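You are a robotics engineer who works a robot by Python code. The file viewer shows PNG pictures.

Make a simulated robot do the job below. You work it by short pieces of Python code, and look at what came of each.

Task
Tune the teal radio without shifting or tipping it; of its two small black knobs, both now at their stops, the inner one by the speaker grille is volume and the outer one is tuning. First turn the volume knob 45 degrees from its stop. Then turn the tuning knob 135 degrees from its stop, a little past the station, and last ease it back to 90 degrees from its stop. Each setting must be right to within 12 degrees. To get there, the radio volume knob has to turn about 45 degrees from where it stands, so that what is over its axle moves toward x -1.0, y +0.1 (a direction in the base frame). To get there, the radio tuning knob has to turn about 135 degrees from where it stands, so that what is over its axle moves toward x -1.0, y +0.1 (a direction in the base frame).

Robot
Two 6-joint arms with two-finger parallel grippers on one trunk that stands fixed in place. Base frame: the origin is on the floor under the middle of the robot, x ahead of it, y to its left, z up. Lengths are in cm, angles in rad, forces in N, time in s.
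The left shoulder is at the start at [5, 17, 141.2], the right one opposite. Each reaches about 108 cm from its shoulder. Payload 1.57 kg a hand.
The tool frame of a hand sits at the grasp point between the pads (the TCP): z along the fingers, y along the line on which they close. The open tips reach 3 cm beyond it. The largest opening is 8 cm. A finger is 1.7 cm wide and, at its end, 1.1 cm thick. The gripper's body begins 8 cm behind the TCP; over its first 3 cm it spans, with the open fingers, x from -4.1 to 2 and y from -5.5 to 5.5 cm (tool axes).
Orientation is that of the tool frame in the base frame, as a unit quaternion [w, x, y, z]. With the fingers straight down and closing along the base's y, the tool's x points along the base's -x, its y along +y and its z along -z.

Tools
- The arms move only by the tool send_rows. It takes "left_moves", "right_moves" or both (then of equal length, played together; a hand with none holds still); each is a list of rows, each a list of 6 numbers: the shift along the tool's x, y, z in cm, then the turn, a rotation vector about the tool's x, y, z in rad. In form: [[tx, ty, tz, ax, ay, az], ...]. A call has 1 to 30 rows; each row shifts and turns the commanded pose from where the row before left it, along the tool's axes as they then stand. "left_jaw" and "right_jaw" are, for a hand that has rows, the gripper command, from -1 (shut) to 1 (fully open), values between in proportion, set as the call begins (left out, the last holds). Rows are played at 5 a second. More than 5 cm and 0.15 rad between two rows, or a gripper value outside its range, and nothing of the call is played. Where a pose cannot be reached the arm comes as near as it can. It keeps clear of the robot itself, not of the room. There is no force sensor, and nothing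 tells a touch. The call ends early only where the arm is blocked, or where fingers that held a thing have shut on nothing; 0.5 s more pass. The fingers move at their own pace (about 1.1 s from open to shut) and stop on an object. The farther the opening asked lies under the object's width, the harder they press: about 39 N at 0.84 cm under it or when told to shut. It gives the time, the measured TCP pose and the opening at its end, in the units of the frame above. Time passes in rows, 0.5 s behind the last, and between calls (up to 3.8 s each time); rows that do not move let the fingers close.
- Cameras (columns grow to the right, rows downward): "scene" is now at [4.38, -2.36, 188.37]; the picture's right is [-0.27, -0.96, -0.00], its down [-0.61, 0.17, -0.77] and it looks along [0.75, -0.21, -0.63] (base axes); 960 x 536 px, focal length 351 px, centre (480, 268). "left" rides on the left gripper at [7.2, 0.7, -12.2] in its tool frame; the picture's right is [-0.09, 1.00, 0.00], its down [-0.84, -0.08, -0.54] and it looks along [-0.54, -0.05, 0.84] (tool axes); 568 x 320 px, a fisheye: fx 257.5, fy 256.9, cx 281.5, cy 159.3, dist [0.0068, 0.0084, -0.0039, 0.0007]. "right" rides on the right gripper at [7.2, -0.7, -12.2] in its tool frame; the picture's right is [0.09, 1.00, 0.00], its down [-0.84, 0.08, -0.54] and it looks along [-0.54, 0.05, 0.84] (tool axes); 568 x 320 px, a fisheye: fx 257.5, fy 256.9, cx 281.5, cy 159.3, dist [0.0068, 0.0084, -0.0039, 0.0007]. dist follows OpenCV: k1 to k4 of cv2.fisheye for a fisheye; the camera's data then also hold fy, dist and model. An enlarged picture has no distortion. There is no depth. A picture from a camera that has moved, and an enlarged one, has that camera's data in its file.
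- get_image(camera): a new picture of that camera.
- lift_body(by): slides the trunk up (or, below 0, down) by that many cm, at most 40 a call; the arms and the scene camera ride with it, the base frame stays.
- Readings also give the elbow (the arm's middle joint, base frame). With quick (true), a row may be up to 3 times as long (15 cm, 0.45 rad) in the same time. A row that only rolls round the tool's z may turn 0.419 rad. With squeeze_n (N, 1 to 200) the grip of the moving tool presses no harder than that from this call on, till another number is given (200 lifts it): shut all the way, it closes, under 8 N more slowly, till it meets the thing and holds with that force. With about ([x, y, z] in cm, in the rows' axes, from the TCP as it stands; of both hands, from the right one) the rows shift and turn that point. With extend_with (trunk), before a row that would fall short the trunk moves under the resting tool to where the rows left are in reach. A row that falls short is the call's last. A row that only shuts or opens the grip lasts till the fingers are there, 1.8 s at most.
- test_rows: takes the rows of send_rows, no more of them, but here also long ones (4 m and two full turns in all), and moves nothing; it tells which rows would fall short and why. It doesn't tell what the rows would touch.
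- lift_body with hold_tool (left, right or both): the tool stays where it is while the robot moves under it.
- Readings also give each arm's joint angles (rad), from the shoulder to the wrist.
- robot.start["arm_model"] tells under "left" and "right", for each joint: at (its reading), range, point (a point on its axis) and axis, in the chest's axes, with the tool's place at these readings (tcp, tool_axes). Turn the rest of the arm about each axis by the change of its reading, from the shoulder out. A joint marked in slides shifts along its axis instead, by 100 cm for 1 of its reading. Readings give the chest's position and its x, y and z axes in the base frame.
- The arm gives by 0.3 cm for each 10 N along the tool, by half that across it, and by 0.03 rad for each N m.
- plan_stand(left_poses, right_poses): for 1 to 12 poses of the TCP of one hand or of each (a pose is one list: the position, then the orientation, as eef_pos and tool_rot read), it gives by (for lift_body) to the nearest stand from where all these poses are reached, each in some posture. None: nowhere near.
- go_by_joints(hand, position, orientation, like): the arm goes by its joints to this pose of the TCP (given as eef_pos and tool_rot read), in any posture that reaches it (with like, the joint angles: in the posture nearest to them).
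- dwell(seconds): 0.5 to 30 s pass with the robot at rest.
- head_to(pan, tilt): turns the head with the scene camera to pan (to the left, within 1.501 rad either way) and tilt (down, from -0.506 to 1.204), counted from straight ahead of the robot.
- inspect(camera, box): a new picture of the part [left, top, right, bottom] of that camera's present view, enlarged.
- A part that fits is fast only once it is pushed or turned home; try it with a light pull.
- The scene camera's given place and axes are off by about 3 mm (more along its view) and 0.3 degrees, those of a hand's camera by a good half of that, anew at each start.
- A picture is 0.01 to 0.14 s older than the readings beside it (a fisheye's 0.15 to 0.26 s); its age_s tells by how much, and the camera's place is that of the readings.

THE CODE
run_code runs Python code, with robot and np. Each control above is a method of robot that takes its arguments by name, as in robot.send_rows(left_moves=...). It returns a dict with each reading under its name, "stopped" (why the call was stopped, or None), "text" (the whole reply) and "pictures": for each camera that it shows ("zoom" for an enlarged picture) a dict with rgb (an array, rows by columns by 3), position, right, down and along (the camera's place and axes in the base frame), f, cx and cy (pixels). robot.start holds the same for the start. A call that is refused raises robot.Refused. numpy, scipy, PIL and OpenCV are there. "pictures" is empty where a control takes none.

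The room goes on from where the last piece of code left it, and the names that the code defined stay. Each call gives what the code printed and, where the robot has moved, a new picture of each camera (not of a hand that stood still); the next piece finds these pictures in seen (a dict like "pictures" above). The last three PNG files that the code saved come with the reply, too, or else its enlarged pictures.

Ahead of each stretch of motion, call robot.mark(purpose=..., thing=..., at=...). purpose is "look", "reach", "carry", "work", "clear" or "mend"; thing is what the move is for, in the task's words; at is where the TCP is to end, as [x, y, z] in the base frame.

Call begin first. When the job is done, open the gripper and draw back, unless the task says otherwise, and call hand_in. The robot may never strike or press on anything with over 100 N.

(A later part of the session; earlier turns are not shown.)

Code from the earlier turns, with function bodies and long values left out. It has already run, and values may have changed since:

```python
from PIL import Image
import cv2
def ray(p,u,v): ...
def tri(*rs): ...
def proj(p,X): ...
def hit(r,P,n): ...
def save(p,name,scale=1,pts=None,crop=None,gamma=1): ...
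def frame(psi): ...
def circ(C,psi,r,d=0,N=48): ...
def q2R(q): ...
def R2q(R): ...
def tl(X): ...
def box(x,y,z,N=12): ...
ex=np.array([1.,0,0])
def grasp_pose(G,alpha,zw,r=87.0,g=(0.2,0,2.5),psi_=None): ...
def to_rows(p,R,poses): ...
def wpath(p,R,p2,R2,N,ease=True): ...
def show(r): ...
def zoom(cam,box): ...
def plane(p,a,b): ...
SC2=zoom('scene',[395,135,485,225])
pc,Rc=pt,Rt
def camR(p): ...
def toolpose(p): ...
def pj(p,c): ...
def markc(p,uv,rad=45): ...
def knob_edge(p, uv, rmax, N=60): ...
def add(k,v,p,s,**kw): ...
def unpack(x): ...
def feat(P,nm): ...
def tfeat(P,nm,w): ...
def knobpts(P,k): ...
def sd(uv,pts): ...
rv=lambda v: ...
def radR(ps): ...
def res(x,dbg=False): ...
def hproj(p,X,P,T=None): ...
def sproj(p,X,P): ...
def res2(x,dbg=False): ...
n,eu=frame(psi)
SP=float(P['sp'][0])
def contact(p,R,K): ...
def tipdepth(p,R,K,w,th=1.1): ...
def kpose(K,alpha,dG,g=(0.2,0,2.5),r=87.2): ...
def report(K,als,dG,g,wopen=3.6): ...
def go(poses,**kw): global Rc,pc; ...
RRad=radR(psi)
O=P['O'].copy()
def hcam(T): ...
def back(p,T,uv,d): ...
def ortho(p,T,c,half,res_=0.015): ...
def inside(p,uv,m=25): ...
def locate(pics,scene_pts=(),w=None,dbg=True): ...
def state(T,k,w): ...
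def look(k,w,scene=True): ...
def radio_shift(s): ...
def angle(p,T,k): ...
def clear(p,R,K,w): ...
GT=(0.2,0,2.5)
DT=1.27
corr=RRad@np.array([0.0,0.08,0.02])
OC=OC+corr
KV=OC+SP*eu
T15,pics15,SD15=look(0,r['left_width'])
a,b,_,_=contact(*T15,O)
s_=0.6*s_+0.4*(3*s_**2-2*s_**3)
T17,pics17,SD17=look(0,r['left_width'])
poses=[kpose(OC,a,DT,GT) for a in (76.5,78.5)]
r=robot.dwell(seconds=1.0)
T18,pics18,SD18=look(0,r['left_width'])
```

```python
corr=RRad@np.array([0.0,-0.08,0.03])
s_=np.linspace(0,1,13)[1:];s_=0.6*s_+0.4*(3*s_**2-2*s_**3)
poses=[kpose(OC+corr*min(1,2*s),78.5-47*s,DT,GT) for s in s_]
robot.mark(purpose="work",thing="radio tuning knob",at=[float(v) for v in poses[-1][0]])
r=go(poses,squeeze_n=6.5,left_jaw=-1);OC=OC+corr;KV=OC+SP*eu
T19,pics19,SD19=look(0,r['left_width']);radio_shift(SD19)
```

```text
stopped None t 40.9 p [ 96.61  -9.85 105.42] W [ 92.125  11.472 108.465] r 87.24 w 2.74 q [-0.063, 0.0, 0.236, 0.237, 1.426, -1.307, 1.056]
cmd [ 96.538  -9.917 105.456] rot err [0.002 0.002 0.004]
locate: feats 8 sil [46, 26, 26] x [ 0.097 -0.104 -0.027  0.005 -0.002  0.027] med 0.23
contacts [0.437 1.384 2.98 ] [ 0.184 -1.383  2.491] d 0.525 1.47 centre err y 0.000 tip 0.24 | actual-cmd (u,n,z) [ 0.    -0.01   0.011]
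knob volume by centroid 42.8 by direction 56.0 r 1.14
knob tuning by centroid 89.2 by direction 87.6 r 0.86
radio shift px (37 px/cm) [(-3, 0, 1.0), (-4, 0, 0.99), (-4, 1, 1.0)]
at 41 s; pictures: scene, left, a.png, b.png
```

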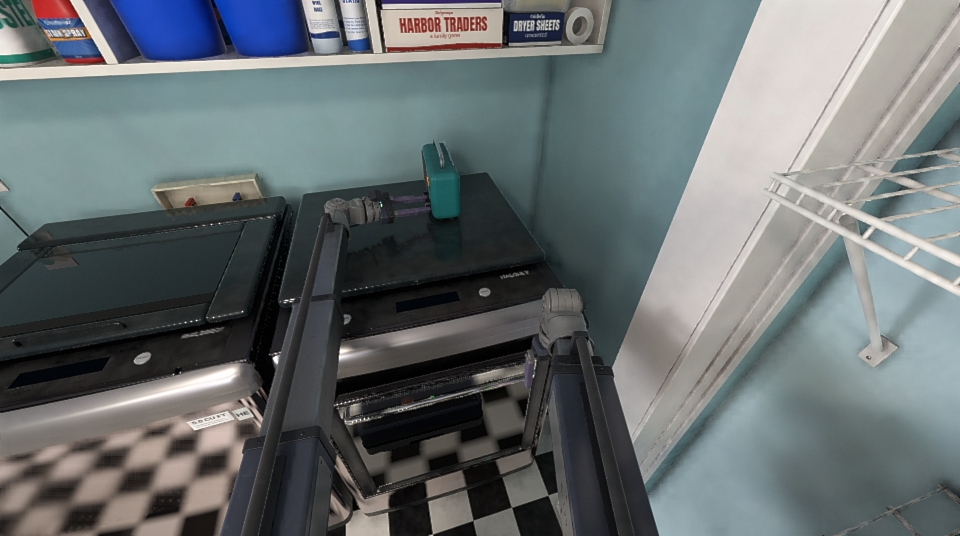

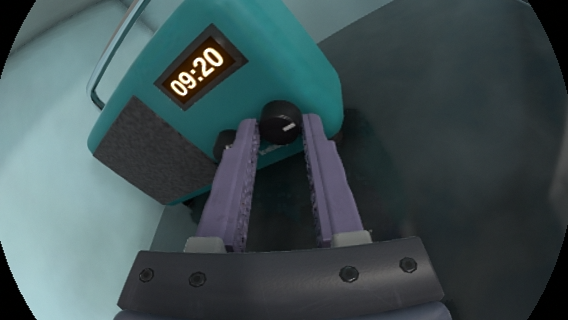

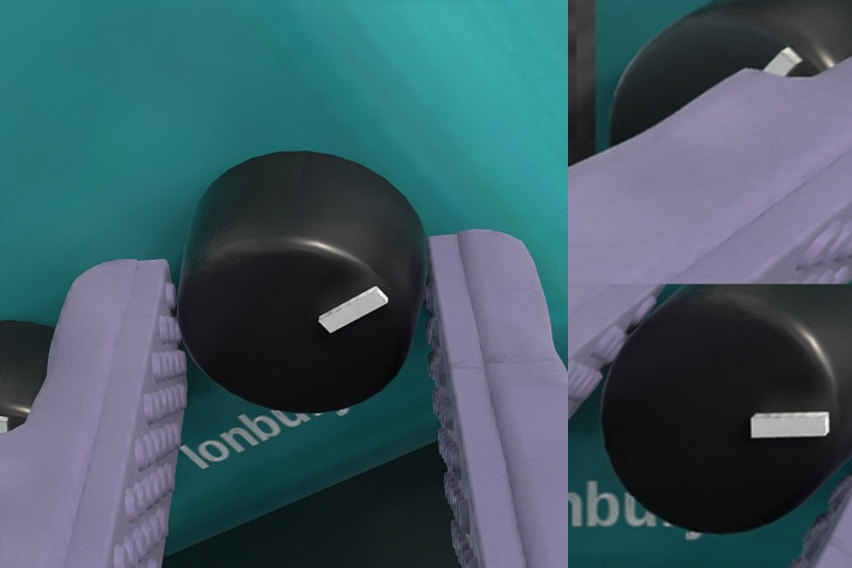

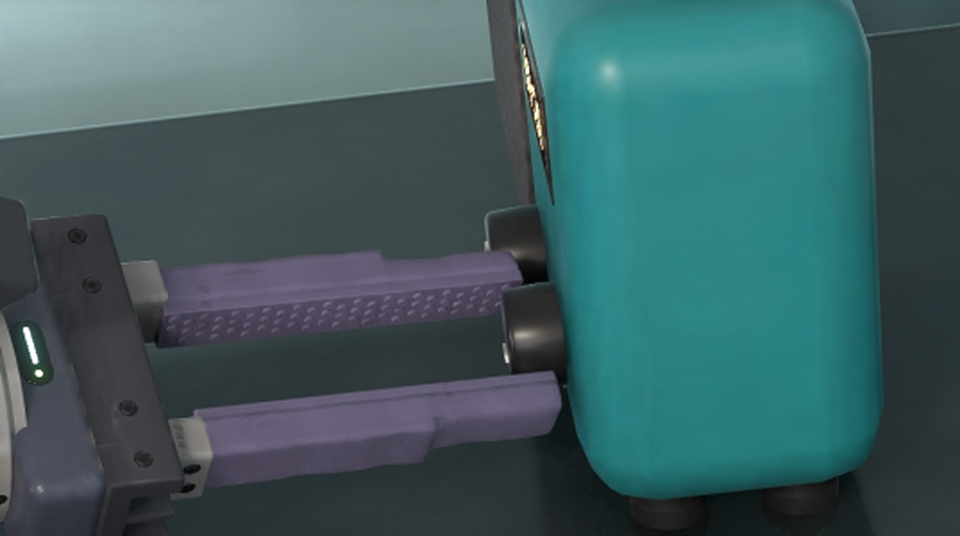

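```python
robot.mark(purpose="clear",thing="radio tuning knob",at=[float(v) for v in pc])
r=robot.send_rows(left_moves=[[0,0,0,0,0,0]],left_jaw=-0.12);show(r)
T20,pics20,SD20=look(0,r['left_width']);radio_shift(SD20)
```

```text
stopped None t 41.7 p [ 96.57  -9.85 105.46] W [ 92.181  11.493 108.492] r 87.3 w 3.52 q [-0.063, 0.0, 0.236, 0.237, 1.428, -1.307, 1.056]
locate: feats 8 sil [54, 21, 21] x [ 0.084 -0.103 -0.039  0.002 -0.     0.001] med 0.19
contacts [0.344 1.358 2.979] [ 0.137 -1.411  2.508] d 0.54 1.47 centre err y -0.026 tip 0.16 | actual-cmd (u,n,z) [-0.046 -0.016  0.033]
knob volume by centroid 40.2 by direction 74.7 r 1.26
knob tuning by centroid 90.6 by direction 89.5 r 0.86
radio shift px (37 px/cm) [(-3, 0, 1.0), (-4, 0, 0.99), (-4, 1, 0.99)]
at 42 s; pictures: scene, left, a.png, b.png
```

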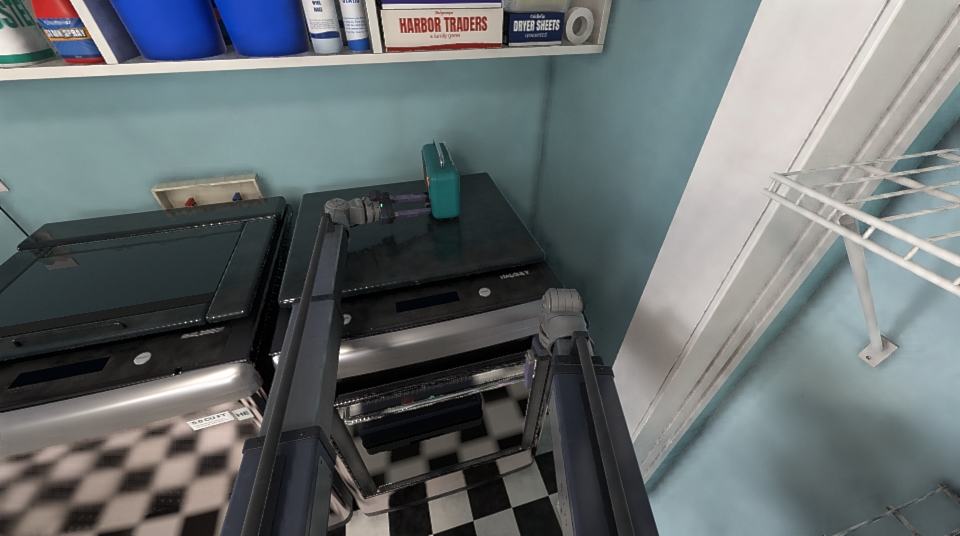

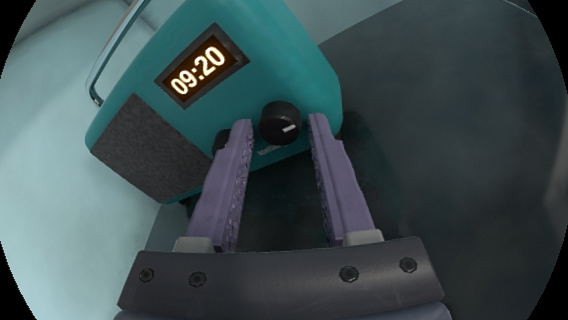

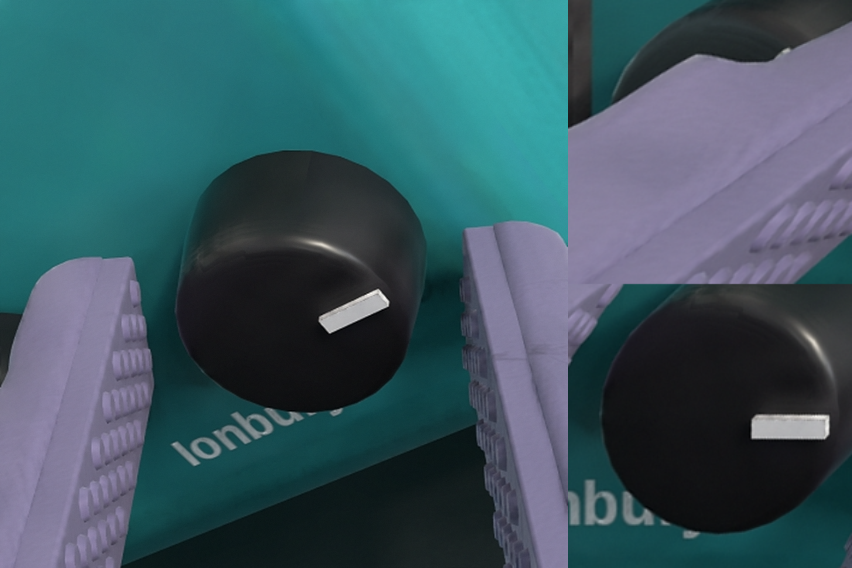

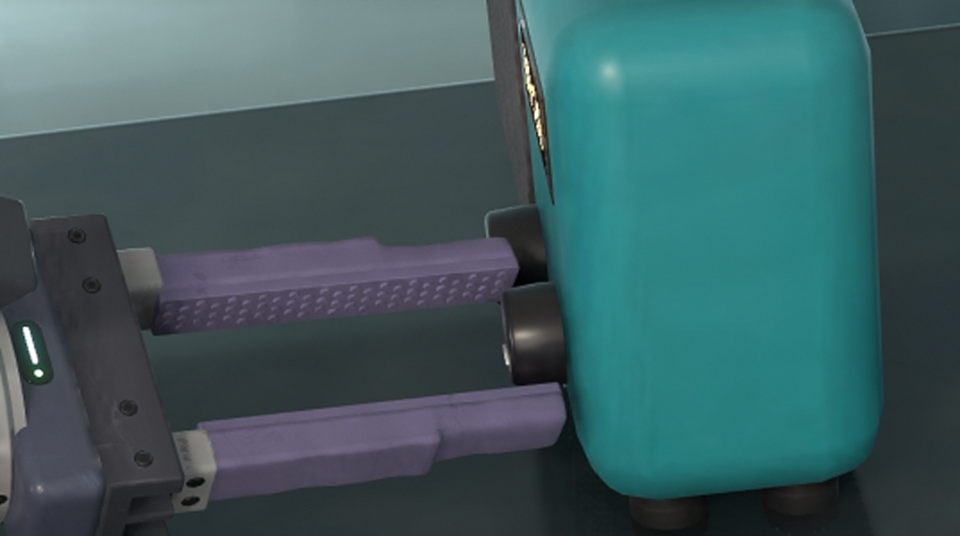

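```python
d1=n-0.04*ex
end=pc+3*d1+np.array([-4,7.5,0])
robot.mark(purpose="clear",thing="radio tuning knob",at=[float(v) for v in end])
r=go([(pc+d*d1,Rc) for d in (0.6,1.6,3.0)])
r=go(wpath(pc,Rc,end,Rc,5),left_jaw=1)
T21,pics21,SD21=look(0,r['left_width']);radio_shift(SD21)
```

```text
stopped None t 42.7 p [ 96.59  -6.84 105.73] W [ 92.201  14.503 108.762] r 87.18 w 3.52 q [-0.028, 0.0, 0.236, 0.237, 1.429, -1.34, 1.052]
cmd [ 96.606  -6.923 105.456] rot err [-0.001  0.005  0.002]
stopped None t 44.3 p [ 92.64   0.53 105.5 ] W [ 88.205  21.859 108.565] r 83.28 w 7.94 q [0.059, 0.0, 0.215, 0.218, 1.429, -1.428, 1.04]
cmd [ 92.606   0.577 105.456] rot err [-0.     0.002 -0.001]
locate: feats 15 sil [59, 60, 55, 59, 60, 60] x [ 0.155 -0.139 -0.031  0.001 -0.002  0.002] med 0.12
Traceback (most recent call last):
  File "code39", line 6, in <module>
    T21,pics21,SD21=look(0,r['left_width']);radio_shift(SD21)
                    ~~~~^^^^^^^^^^^^^^^^^^^
  File "code25", line 11, in look
    T=locate(pics);state(T,k,w)
                   ~~~~~^^^^^^^
  File "code24", line 43, in state
    K=O+k*SP*eu;a,b,la,lb=contact(T[0],T[1],K)
                          ~~~~~~~^^^^^^^^^^^^^
  File "code22", line 8, in contact
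    i,j=c[:,1].argmax(),c[:,1].argmin();return c[i],c[j],L[i],L[j]
        ~~~~~~~~~~~~~^^
ValueError: attempt to get argmax of an empty sequence
at 44 s; pictures: scene, left, 240_zoom.png, 241_zoom.png, 242_zoom.png
```

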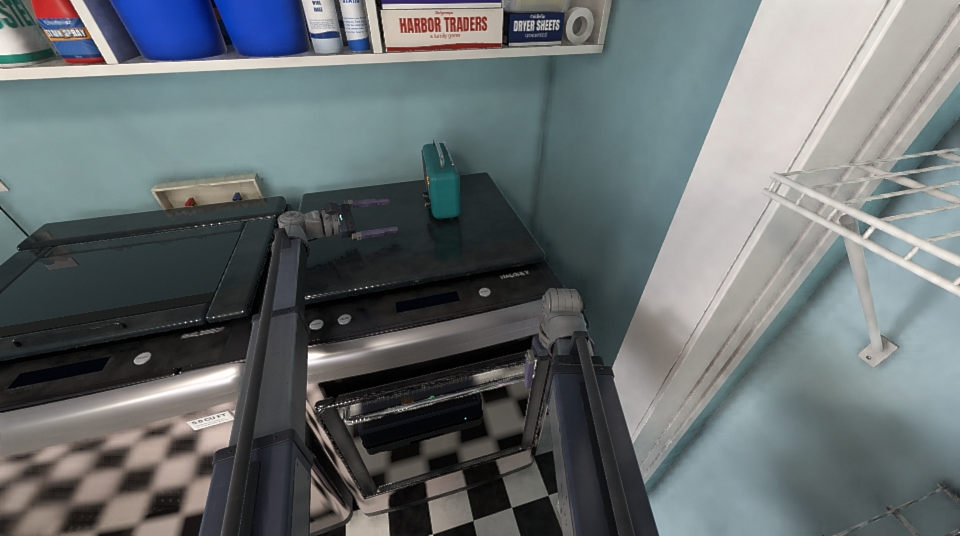

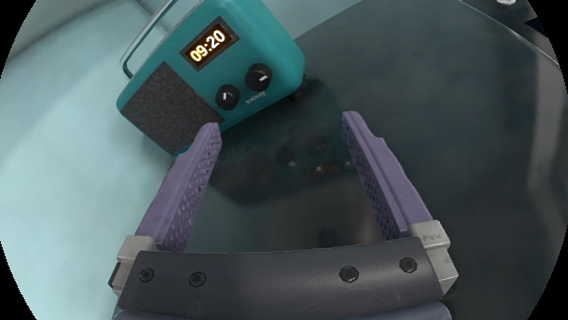

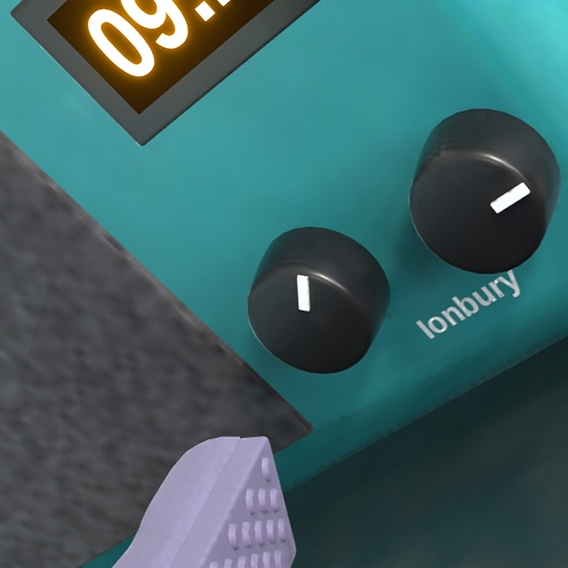

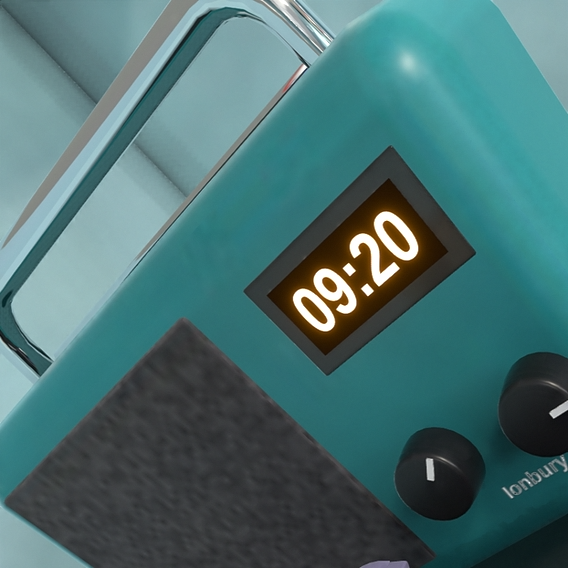

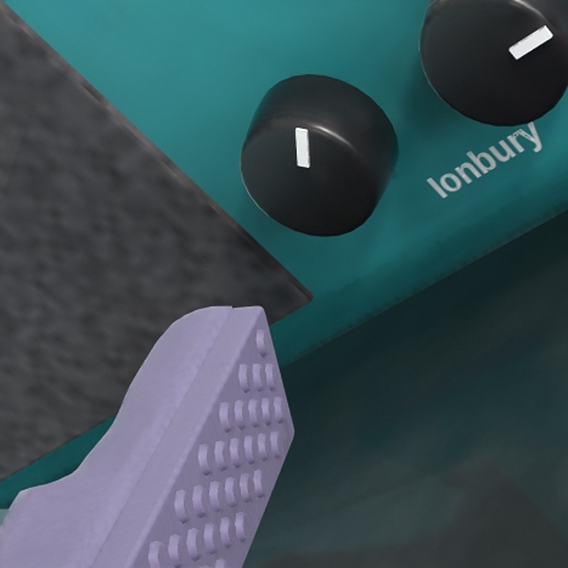

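```python
A=zoom('left',[195,40,291,136]);B=zoom('left',[150,0,274,124]);Tf=locate([A,B])
Image.fromarray(cv2.resize(np.hstack([angle(A,Tf,1),angle(A,Tf,0)]),None,fx=2,fy=2)).save('a.png')
s=zoom('scene',[398,172,448,222]);radio_shift(s)
s2=zoom('scene',[395,135,485,225]);Image.fromarray(np.hstack([SC2['rgb'][:,330:650],s2['rgb'][:,330:650]])).save('b.png')
```

```text
locate: feats 12 sil [58, 60, 59, 60] x [ 0.145 -0.11  -0.027  0.001 -0.002  0.002] med 0.14
knob volume by centroid 43.4 by direction 44.3 r 0.87
knob tuning by centroid 90.9 by direction 89.7 r 0.85
radio shift px (37 px/cm) [(-3, 0, 1.0), (-4, 0, 0.99), (-4, 1, 0.99)]
at 44 s; pictures: a.png, b.png
```

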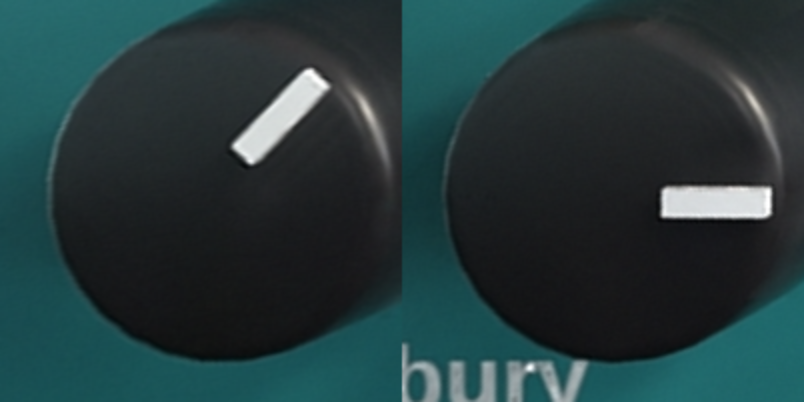

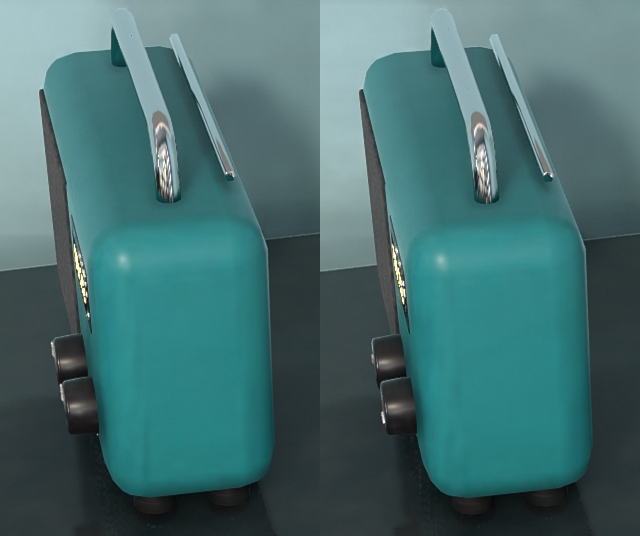

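Request:
hand_in()

```text
Handed in.
```

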